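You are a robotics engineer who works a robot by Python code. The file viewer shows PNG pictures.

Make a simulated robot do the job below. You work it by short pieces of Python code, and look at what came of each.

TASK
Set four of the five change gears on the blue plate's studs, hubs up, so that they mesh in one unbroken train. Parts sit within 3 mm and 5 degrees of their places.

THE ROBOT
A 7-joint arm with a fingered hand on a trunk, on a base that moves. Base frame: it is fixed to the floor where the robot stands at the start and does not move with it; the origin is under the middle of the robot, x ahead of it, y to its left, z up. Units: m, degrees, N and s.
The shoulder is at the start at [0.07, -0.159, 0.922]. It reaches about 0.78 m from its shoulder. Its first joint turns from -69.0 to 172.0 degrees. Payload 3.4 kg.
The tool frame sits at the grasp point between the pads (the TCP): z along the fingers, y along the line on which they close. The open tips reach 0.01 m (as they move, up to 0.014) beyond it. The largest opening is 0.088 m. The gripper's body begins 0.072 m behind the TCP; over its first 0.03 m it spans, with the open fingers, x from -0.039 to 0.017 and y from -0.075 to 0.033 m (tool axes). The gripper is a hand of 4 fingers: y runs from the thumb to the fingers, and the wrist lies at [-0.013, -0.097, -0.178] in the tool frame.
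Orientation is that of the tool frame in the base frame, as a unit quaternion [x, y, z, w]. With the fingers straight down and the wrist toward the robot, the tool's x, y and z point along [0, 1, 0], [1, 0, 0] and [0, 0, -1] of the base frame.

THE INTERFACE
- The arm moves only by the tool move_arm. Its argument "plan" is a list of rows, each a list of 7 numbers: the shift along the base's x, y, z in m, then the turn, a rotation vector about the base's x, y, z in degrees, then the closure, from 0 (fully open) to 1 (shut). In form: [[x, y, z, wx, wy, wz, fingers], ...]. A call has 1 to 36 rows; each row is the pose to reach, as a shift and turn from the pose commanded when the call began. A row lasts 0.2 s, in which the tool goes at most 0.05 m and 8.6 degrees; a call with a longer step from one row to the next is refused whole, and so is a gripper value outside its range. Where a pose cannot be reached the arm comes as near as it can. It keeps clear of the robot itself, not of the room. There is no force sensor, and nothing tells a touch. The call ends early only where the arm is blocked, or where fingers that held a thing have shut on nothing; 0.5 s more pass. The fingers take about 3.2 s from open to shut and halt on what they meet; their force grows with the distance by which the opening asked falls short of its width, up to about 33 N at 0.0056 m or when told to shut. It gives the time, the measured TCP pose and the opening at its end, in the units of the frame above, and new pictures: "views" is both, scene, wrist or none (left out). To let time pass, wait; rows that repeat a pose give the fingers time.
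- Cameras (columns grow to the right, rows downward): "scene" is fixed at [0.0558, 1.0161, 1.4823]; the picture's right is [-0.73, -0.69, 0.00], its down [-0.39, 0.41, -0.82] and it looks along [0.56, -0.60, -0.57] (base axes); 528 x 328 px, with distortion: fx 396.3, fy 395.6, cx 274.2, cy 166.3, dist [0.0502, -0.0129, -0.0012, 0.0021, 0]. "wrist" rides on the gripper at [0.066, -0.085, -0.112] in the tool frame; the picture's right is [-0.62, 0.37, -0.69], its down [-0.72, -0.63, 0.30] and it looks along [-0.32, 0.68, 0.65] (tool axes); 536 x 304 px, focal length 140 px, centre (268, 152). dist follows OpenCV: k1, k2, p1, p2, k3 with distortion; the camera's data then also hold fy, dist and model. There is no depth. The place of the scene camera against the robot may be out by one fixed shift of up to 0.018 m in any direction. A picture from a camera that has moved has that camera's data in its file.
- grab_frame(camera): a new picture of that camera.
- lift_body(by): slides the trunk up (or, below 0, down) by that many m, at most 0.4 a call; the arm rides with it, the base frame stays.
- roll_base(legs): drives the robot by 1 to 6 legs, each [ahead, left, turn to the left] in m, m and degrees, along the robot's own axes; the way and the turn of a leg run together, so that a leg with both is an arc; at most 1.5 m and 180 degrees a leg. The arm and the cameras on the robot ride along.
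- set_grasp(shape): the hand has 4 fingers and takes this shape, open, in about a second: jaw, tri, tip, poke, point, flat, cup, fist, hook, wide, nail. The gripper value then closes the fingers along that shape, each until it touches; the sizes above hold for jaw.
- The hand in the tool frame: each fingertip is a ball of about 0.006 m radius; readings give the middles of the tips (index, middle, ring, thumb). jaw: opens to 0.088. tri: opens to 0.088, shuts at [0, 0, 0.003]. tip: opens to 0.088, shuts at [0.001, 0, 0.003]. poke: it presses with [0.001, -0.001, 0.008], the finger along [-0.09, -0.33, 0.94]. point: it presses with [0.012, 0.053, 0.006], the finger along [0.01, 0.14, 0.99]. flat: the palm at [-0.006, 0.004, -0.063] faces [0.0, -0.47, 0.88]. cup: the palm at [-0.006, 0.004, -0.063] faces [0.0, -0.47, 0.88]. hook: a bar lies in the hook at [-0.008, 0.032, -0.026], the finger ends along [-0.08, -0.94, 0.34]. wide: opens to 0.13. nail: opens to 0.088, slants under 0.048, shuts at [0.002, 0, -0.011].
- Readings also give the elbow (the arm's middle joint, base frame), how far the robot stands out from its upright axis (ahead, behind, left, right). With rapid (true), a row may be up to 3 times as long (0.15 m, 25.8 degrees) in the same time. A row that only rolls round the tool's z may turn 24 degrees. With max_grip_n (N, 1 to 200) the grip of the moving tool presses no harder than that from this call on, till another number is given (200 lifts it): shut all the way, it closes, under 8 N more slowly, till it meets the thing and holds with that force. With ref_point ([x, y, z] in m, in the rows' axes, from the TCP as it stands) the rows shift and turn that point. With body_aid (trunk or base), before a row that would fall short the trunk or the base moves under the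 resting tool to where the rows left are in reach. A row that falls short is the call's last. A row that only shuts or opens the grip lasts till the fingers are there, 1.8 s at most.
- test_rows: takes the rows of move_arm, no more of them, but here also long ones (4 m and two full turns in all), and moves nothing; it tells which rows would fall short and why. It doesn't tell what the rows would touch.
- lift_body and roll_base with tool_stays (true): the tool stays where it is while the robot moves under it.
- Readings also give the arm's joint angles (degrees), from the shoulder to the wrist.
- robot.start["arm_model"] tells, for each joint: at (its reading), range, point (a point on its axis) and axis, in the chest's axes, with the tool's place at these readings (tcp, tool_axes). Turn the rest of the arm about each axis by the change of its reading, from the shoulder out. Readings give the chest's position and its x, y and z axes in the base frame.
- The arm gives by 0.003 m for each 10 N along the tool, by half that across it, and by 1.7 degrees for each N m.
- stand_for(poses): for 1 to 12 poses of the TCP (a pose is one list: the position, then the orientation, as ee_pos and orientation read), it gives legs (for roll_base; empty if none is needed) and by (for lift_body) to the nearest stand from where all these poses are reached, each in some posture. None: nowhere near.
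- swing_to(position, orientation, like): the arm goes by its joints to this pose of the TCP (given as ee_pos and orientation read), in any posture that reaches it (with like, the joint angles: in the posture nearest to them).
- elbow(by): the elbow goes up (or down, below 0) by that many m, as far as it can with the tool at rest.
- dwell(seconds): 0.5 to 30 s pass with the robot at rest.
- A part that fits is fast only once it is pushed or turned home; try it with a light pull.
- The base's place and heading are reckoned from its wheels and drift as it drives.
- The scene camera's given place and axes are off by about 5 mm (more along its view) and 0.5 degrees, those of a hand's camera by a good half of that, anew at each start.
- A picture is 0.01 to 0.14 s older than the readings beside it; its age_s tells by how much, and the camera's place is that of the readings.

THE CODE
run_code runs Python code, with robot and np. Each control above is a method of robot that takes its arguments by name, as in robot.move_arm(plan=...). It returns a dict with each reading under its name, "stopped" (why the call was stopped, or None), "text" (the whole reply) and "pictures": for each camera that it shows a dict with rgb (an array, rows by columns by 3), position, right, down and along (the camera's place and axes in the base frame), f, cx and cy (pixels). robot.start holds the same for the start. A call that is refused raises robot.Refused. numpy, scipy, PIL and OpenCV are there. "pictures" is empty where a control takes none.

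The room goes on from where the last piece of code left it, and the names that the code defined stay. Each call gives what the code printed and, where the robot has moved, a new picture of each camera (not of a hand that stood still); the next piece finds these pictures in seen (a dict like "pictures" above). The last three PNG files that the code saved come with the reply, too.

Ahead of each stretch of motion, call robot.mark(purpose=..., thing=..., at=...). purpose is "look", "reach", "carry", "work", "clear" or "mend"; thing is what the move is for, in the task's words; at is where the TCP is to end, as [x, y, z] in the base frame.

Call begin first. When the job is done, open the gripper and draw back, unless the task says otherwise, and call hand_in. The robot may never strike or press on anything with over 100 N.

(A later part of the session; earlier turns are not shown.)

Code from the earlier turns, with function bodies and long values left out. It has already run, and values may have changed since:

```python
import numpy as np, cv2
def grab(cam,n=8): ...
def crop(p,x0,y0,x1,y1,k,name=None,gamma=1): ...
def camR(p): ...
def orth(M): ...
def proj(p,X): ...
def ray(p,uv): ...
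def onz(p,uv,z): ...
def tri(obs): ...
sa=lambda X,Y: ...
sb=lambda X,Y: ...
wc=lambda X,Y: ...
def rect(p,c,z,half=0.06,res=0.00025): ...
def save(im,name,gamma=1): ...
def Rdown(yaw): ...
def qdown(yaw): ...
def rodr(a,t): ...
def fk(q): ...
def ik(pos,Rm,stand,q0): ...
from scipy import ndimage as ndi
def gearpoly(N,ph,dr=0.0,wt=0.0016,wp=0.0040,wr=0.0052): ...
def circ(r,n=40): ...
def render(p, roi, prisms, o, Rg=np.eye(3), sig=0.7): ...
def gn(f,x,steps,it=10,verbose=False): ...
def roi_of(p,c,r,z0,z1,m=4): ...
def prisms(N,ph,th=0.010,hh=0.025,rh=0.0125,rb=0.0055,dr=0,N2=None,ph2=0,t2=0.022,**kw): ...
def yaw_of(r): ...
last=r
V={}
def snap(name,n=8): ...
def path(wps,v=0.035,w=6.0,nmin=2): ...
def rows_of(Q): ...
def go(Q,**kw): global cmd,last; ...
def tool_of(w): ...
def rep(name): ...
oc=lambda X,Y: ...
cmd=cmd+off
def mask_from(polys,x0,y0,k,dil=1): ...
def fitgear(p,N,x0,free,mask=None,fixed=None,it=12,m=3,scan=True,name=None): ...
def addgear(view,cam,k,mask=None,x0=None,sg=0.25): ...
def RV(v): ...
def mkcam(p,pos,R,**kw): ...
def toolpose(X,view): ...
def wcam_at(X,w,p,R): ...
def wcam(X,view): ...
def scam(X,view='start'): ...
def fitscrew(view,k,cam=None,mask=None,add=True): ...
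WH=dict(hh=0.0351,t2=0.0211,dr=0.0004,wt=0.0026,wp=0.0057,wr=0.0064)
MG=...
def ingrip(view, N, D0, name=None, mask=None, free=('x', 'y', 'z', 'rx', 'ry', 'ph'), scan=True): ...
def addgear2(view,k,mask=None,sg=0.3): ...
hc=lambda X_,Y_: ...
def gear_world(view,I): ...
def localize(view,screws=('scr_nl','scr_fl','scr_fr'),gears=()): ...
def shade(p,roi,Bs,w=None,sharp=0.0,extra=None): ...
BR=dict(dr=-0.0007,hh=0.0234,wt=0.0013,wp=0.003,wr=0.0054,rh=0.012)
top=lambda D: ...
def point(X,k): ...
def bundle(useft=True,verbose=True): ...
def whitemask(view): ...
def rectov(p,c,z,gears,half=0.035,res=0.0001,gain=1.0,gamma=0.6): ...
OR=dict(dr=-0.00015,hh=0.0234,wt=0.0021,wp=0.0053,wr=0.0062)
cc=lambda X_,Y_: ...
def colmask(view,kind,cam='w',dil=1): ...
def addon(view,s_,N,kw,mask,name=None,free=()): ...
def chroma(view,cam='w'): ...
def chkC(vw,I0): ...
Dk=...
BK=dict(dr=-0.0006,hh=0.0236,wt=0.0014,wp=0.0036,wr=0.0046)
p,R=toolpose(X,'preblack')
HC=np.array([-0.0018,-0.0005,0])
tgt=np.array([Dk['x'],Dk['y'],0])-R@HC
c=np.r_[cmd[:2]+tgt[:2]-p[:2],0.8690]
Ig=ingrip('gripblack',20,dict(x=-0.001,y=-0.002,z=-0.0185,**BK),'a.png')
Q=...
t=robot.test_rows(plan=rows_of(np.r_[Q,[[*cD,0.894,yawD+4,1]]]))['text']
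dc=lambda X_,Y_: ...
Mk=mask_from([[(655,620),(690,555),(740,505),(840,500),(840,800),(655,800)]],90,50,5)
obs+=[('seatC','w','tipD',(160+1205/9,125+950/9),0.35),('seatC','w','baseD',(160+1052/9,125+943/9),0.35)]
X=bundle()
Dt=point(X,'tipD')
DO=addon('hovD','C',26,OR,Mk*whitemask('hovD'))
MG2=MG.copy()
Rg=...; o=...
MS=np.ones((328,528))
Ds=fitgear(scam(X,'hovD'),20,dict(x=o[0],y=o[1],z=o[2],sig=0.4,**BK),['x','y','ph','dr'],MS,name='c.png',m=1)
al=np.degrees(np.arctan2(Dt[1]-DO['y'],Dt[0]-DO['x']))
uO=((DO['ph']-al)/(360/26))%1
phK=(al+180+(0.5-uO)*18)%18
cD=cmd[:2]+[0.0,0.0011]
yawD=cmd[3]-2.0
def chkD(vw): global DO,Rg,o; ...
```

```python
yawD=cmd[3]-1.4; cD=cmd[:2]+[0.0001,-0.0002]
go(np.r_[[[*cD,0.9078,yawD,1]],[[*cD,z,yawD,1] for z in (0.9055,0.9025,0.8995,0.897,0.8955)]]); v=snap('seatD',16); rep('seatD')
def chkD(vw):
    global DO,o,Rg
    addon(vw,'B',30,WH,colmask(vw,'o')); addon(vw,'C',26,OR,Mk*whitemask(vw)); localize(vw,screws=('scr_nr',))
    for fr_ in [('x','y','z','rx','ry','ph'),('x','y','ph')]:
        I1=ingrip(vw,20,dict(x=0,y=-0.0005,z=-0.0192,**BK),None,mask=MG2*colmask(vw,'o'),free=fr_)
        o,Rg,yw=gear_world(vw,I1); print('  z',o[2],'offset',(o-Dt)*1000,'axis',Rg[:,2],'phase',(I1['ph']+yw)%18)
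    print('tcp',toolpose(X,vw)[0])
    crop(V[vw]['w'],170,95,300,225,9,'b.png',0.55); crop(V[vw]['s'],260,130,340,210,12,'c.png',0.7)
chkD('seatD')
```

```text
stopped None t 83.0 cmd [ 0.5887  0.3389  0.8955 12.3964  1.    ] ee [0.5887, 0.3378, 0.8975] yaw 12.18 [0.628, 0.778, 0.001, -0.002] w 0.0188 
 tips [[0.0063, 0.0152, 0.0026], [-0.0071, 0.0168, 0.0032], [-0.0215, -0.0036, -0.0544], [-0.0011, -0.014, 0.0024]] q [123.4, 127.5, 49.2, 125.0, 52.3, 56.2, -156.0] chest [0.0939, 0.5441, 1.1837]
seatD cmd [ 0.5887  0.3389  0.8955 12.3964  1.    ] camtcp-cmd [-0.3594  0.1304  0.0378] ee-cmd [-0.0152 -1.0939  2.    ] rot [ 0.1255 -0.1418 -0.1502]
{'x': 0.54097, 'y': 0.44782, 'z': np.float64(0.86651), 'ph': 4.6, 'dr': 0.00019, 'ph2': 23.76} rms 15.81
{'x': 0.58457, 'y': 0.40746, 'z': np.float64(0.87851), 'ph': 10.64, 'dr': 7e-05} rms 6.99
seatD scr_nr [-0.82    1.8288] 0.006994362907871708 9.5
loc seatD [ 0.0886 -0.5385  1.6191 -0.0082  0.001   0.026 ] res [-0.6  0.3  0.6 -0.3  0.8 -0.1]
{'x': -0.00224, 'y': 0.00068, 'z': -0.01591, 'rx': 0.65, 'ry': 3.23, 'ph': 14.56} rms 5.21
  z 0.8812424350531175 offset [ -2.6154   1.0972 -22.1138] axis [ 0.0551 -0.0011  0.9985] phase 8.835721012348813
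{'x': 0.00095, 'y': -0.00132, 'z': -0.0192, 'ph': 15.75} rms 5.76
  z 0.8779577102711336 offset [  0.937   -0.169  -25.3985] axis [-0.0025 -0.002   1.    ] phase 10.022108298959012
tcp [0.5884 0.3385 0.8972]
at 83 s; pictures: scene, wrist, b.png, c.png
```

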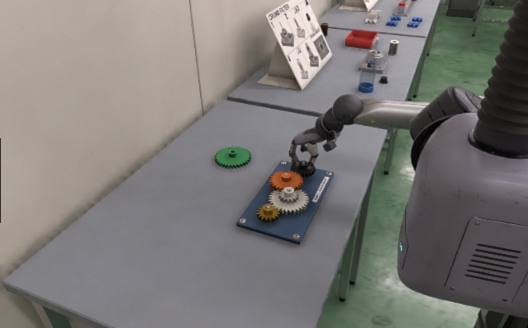

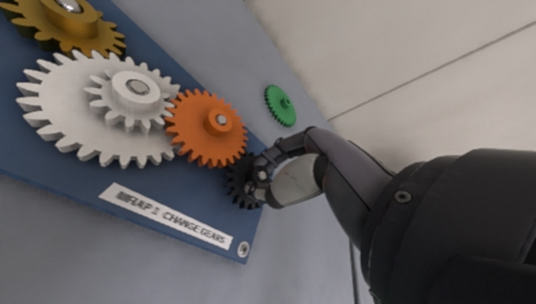

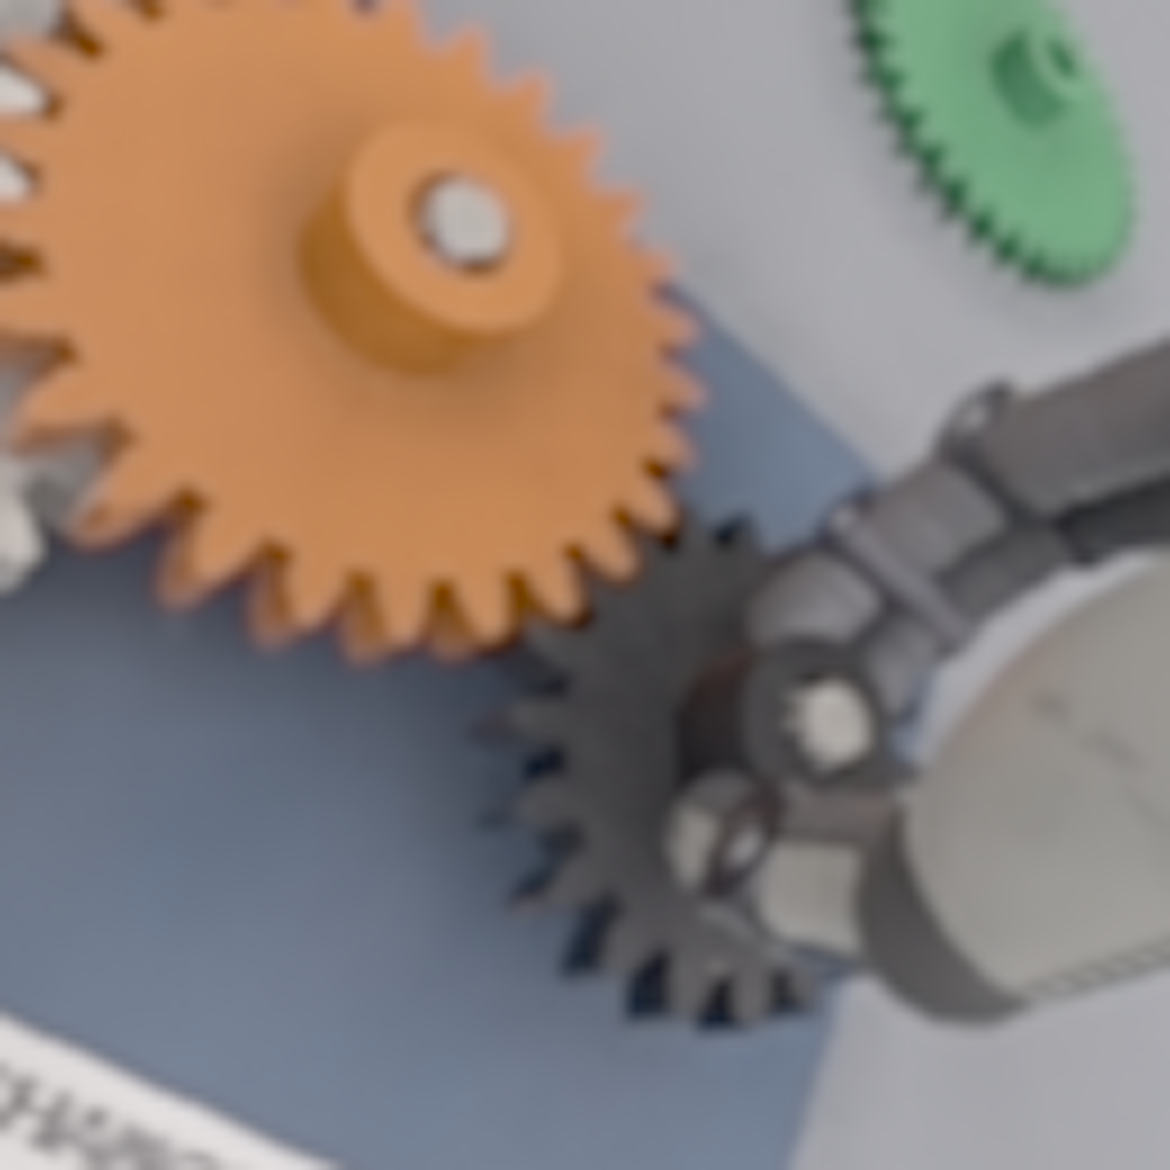

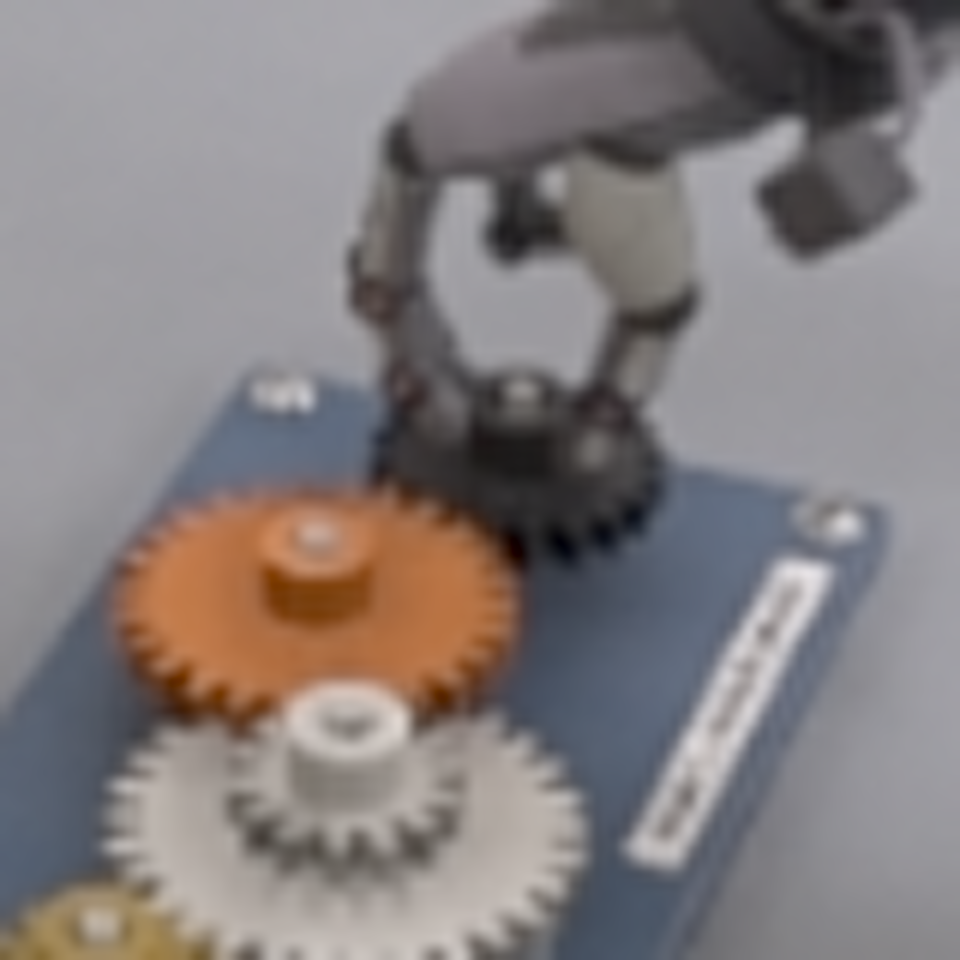

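```python
end=[0.578,0.315,1.02]
robot.mark(purpose='clear',thing='black change gear',at=end)
go(np.array([[*cD,0.8968,yawD,0.75],[*cD,0.8968,yawD,0.48]]))
v=snap('relD'); assert last['width']>0.04
Q=path([[*cD,0.925,yawD,0.4],[*end,yawD,0.0]],v=0.02)
t=robot.test_rows(plan=rows_of(Q))['text']; print(t)
if t.startswith('every'):
    go(Q); v=snap('end',16); rep('end')
    localize('end',screws=('scr_fl','scr_nr','scr_fr'),gears=('green',))
    w=wcam(X,'end'); ov=[]
    I=w['rgb']; dark=1.0-ndi.binary_dilation((I.max(-1)<60)&(I[...,2]<1.25*I[...,0]),iterations=1)
    for s_,N,kw,m in [('A',16,BR,whitemask('end')),('B',30,WH,colmask('end','o')),('C',26,OR,whitemask('end')*dark),('D',20,BK,colmask('end','o'))]:
        c=point(X,'on'+s_); D=fitgear(w,N,dict(x=c[0],y=c[1],z=c[2]-0.009,**kw),['x','y','ph','dr'],m); print(s_,'offset mm',(np.array([D['x'],D['y']])-c[:2])*1000)
    save(rect(w,[0.562,0.425],0.885,0.14,0.00022),'a.png',0.6)
    crop(v['s'],230,145,345,250,11,'b.png',0.75)
    g=point(X,'g_green'); D=fitgear(scam(X,'end'),33,dict(x=g[0],y=g[1],z=g[2]-0.009,sig=0.4),['x','y','ph']); print(g)
```

```text
stopped None t 84.5 cmd [ 0.5887  0.3389  0.8968 12.3964  0.48  ] ee [0.5879, 0.3393, 0.8983] yaw 12.18 [0.628, 0.778, 0.0, -0.002] w 0.0457 
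 tips [[0.007, 0.0291, 0.0032], [-0.0082, 0.0286, 0.0027], [-0.0209, -0.006, -0.0471], [0.0, -0.0291, 0.0015]] q [123.2, 127.7, 49.4, 125.1, 52.6, 56.3, -156.1] chest [0.094, 0.5443, 1.1837]
every row is in reach
fingertips at the last pose, as now bent (base frame): [[0.604, 0.327, 1.018], [0.608, 0.313, 1.018], [0.576, 0.293, 1.068], [0.549, 0.308, 1.019]]
stopped None t 86.9 cmd [ 0.578   0.315   1.02   12.3964  0.    ] ee [0.5773, 0.3147, 1.0225] yaw 12.18 [0.628, 0.778, 0.002, -0.002] w 0.0857 
 tips [[0.0074, 0.0501, 0.0017], [-0.0071, 0.0503, 0.0025], [-0.0209, -0.006, -0.0471], [-0.0009, -0.0511, 0.0002]] q [124.0, 127.4, 74.9, 128.9, 71.0, 76.8, -162.9] chest [0.0938, 0.5432, 1.1821]
end cmd [ 0.578   0.315   1.02   12.3964  0.    ] camtcp-cmd [-0.5923 -1.9507  1.0744] ee-cmd [-0.7 -0.3  2.5] rot [ 0.2109 -0.0271 -0.0571]
end scr_fl [-0.9914 -1.8742] 0.007376147051490512 6.5
end scr_nr [-0.5982 -1.169 ] 0.007680538153453816 4.7
end scr_fr [-0.2821 -1.3938] 0.008807547863310677 4.8
end green {'x': 0.79733, 'y': 0.39656, 'z': np.float64(0.85093), 'ph': 4.65} rms 3.3
loc end [ 0.4821  1.1316  0.3528  0.0351 -0.0104 -0.0161] res [ 0.4 -0.6  0.  -0.1 -0.8  0.1  0.3 -0.4]
{'x': 0.5432, 'y': 0.51691, 'z': np.float64(0.86651), 'ph': 9.68, 'dr': 0.00054} rms 7.79
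A offset mm [ 0.0659 -0.5015]
{'x': 0.54157, 'y': 0.44797, 'z': np.float64(0.86651), 'ph': 4.54, 'dr': 0.00084} rms 11.06
B offset mm [ 0.1241 -0.0486]
{'x': 0.58598, 'y': 0.40727, 'z': np.float64(0.87851), 'ph': 10.8, 'dr': 0.0006} rms 6.59
C offset mm [-0.0405 -0.0134]
{'x': 0.59014, 'y': 0.3373, 'z': np.float64(0.87851), 'ph': 10.55, 'dr': 0.00257} rms 7.12
D offset mm [ 1.3781 -0.3104]
{'x': 0.79906, 'y': 0.39807, 'z': np.float64(0.85093), 'ph': 4.51} rms 4.41
[0.799  0.398  0.8599]
at 87 s; pictures: scene, wrist, a.png, b.png
```

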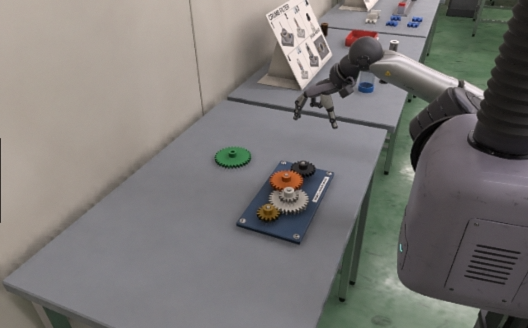

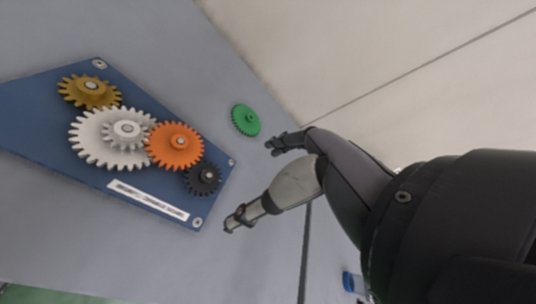

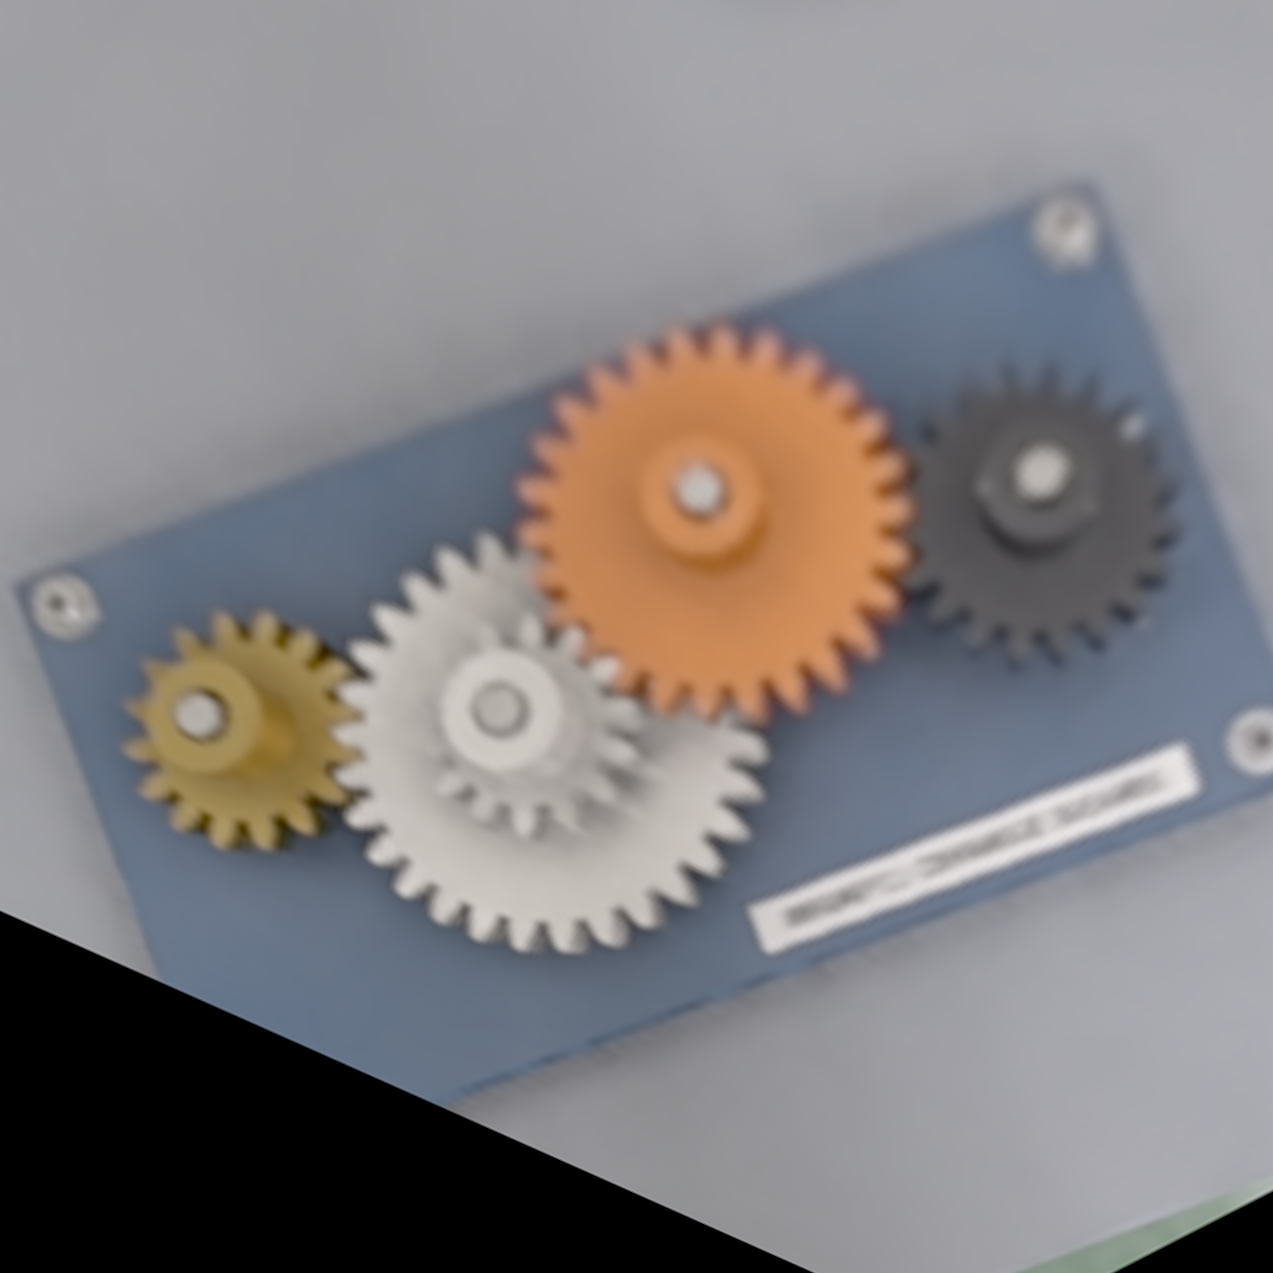

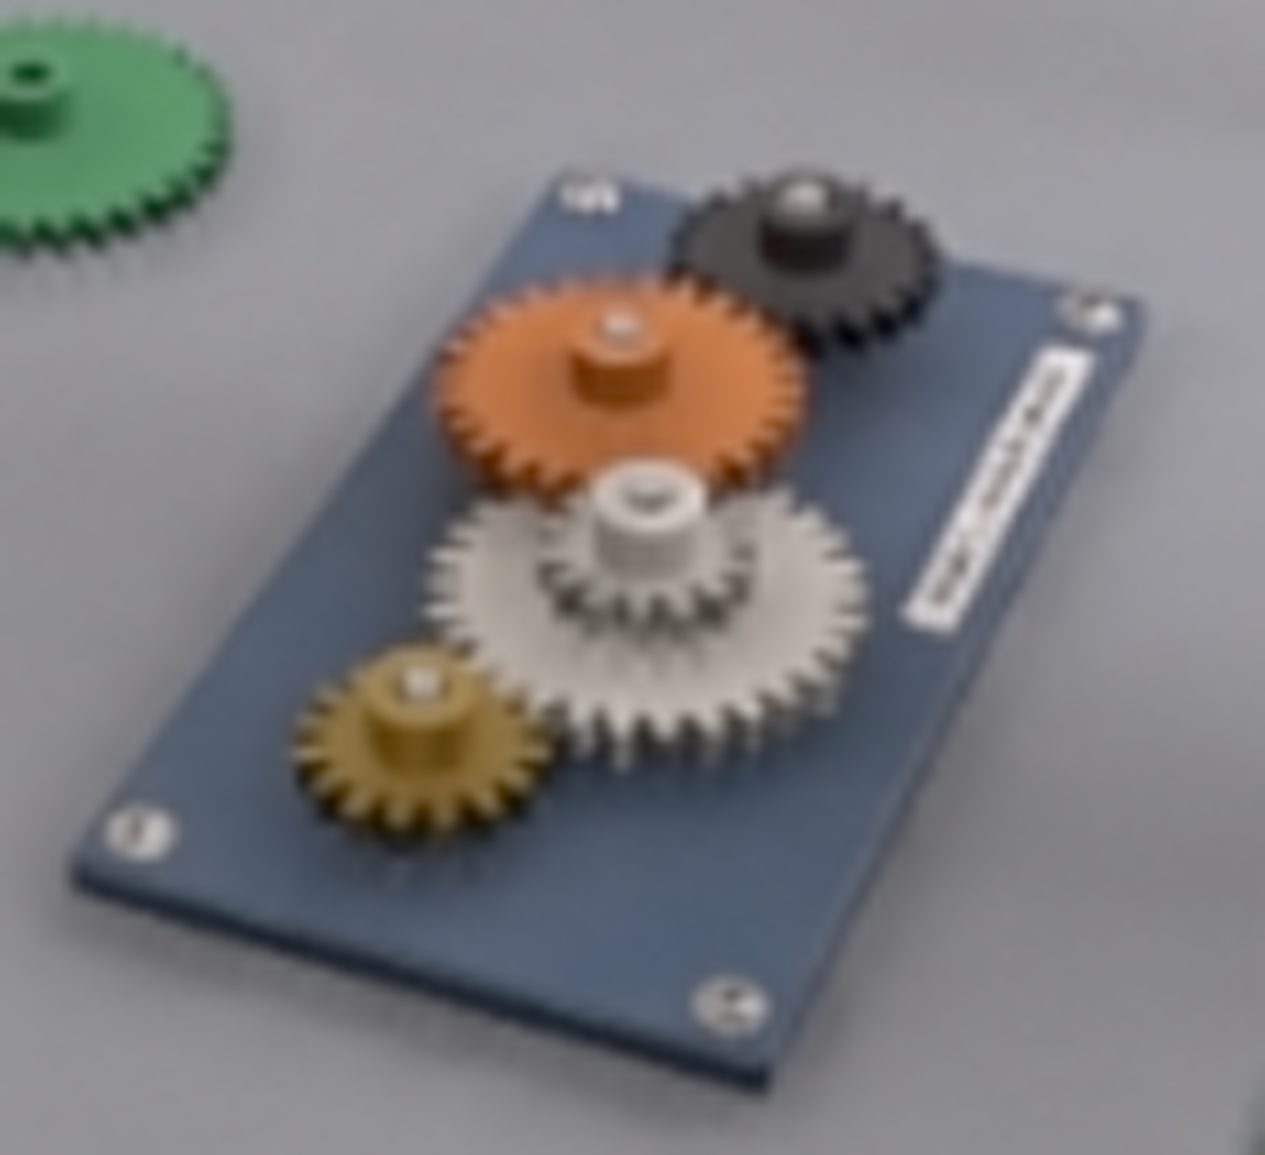

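```python
sc=scam(X,'end'); I=sc['rgb']; r_,g_,b_=I[...,0],I[...,1],I[...,2]
dl=lambda m:1.0-ndi.binary_dilation(m,iterations=1)
mo=(r_>1.5*g_)&(r_>50); mb=(r_-b_>0.35*r_)&~mo&(r_>35); mw=(I.min(-1)>125)&(r_>b_); mk=(I.max(-1)<62)&(b_<1.25*r_)
for s_,N,kw,m in [('A',16,BR,dl(mw)),('B',30,WH,dl(mo|mb)),('C',26,OR,dl(mw)),('D',20,BK,dl(mo))]:
    c=point(X,'on'+s_); D=fitgear(sc,N,dict(x=c[0],y=c[1],z=c[2]-0.009,sig=0.4,**kw),['x','y','ph'],m,m=1)
    D=fitgear(sc,N,{**D,'x':c[0],'y':c[1]},['z','ph','dr','rx','ry'],m,m=1,scan=False)
    print(s_,'top face above collar, mm',round((D['z']+0.009-point(X,'base'+s_)[2])*1000,1))
```

```text
{'x': 0.54291, 'y': 0.51665, 'z': np.float64(0.86651), 'ph': 8.37} rms 9.26
{'x': np.float64(0.54314), 'y': np.float64(0.51741), 'z': 0.86823, 'ph': 10.49, 'dr': 0.00013, 'rx': -2.88, 'ry': -2.0} rms 8.88
A top face above collar, mm 11.1
{'x': 0.54178, 'y': 0.44776, 'z': np.float64(0.86651), 'ph': 4.45} rms 8.99
{'x': np.float64(0.54145), 'y': np.float64(0.44802), 'z': 0.86684, 'ph': 4.34, 'dr': -0.00017, 'rx': -0.15, 'ry': 0.12} rms 8.88
B top face above collar, mm 9.7
{'x': 0.58587, 'y': 0.40797, 'z': np.float64(0.87851), 'ph': 11.13} rms 16.05
{'x': np.float64(0.58602), 'y': np.float64(0.40728), 'z': 0.87811, 'ph': 10.97, 'dr': 7e-05, 'rx': -0.24, 'ry': 0.06} rms 16.08
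C top face above collar, mm 9.5
{'x': 0.58896, 'y': 0.33764, 'z': np.float64(0.87851), 'ph': 11.24} rms 6.89
{'x': np.float64(0.58876), 'y': np.float64(0.33761), 'z': 0.87852, 'ph': 11.22, 'dr': -0.00065, 'rx': 0.71, 'ry': 0.74} rms 6.84
D top face above collar, mm 9.9
at 87 s; pictures: none, as the robot has not moved
```

Request:
hand_in()

```text
Handed in.
```

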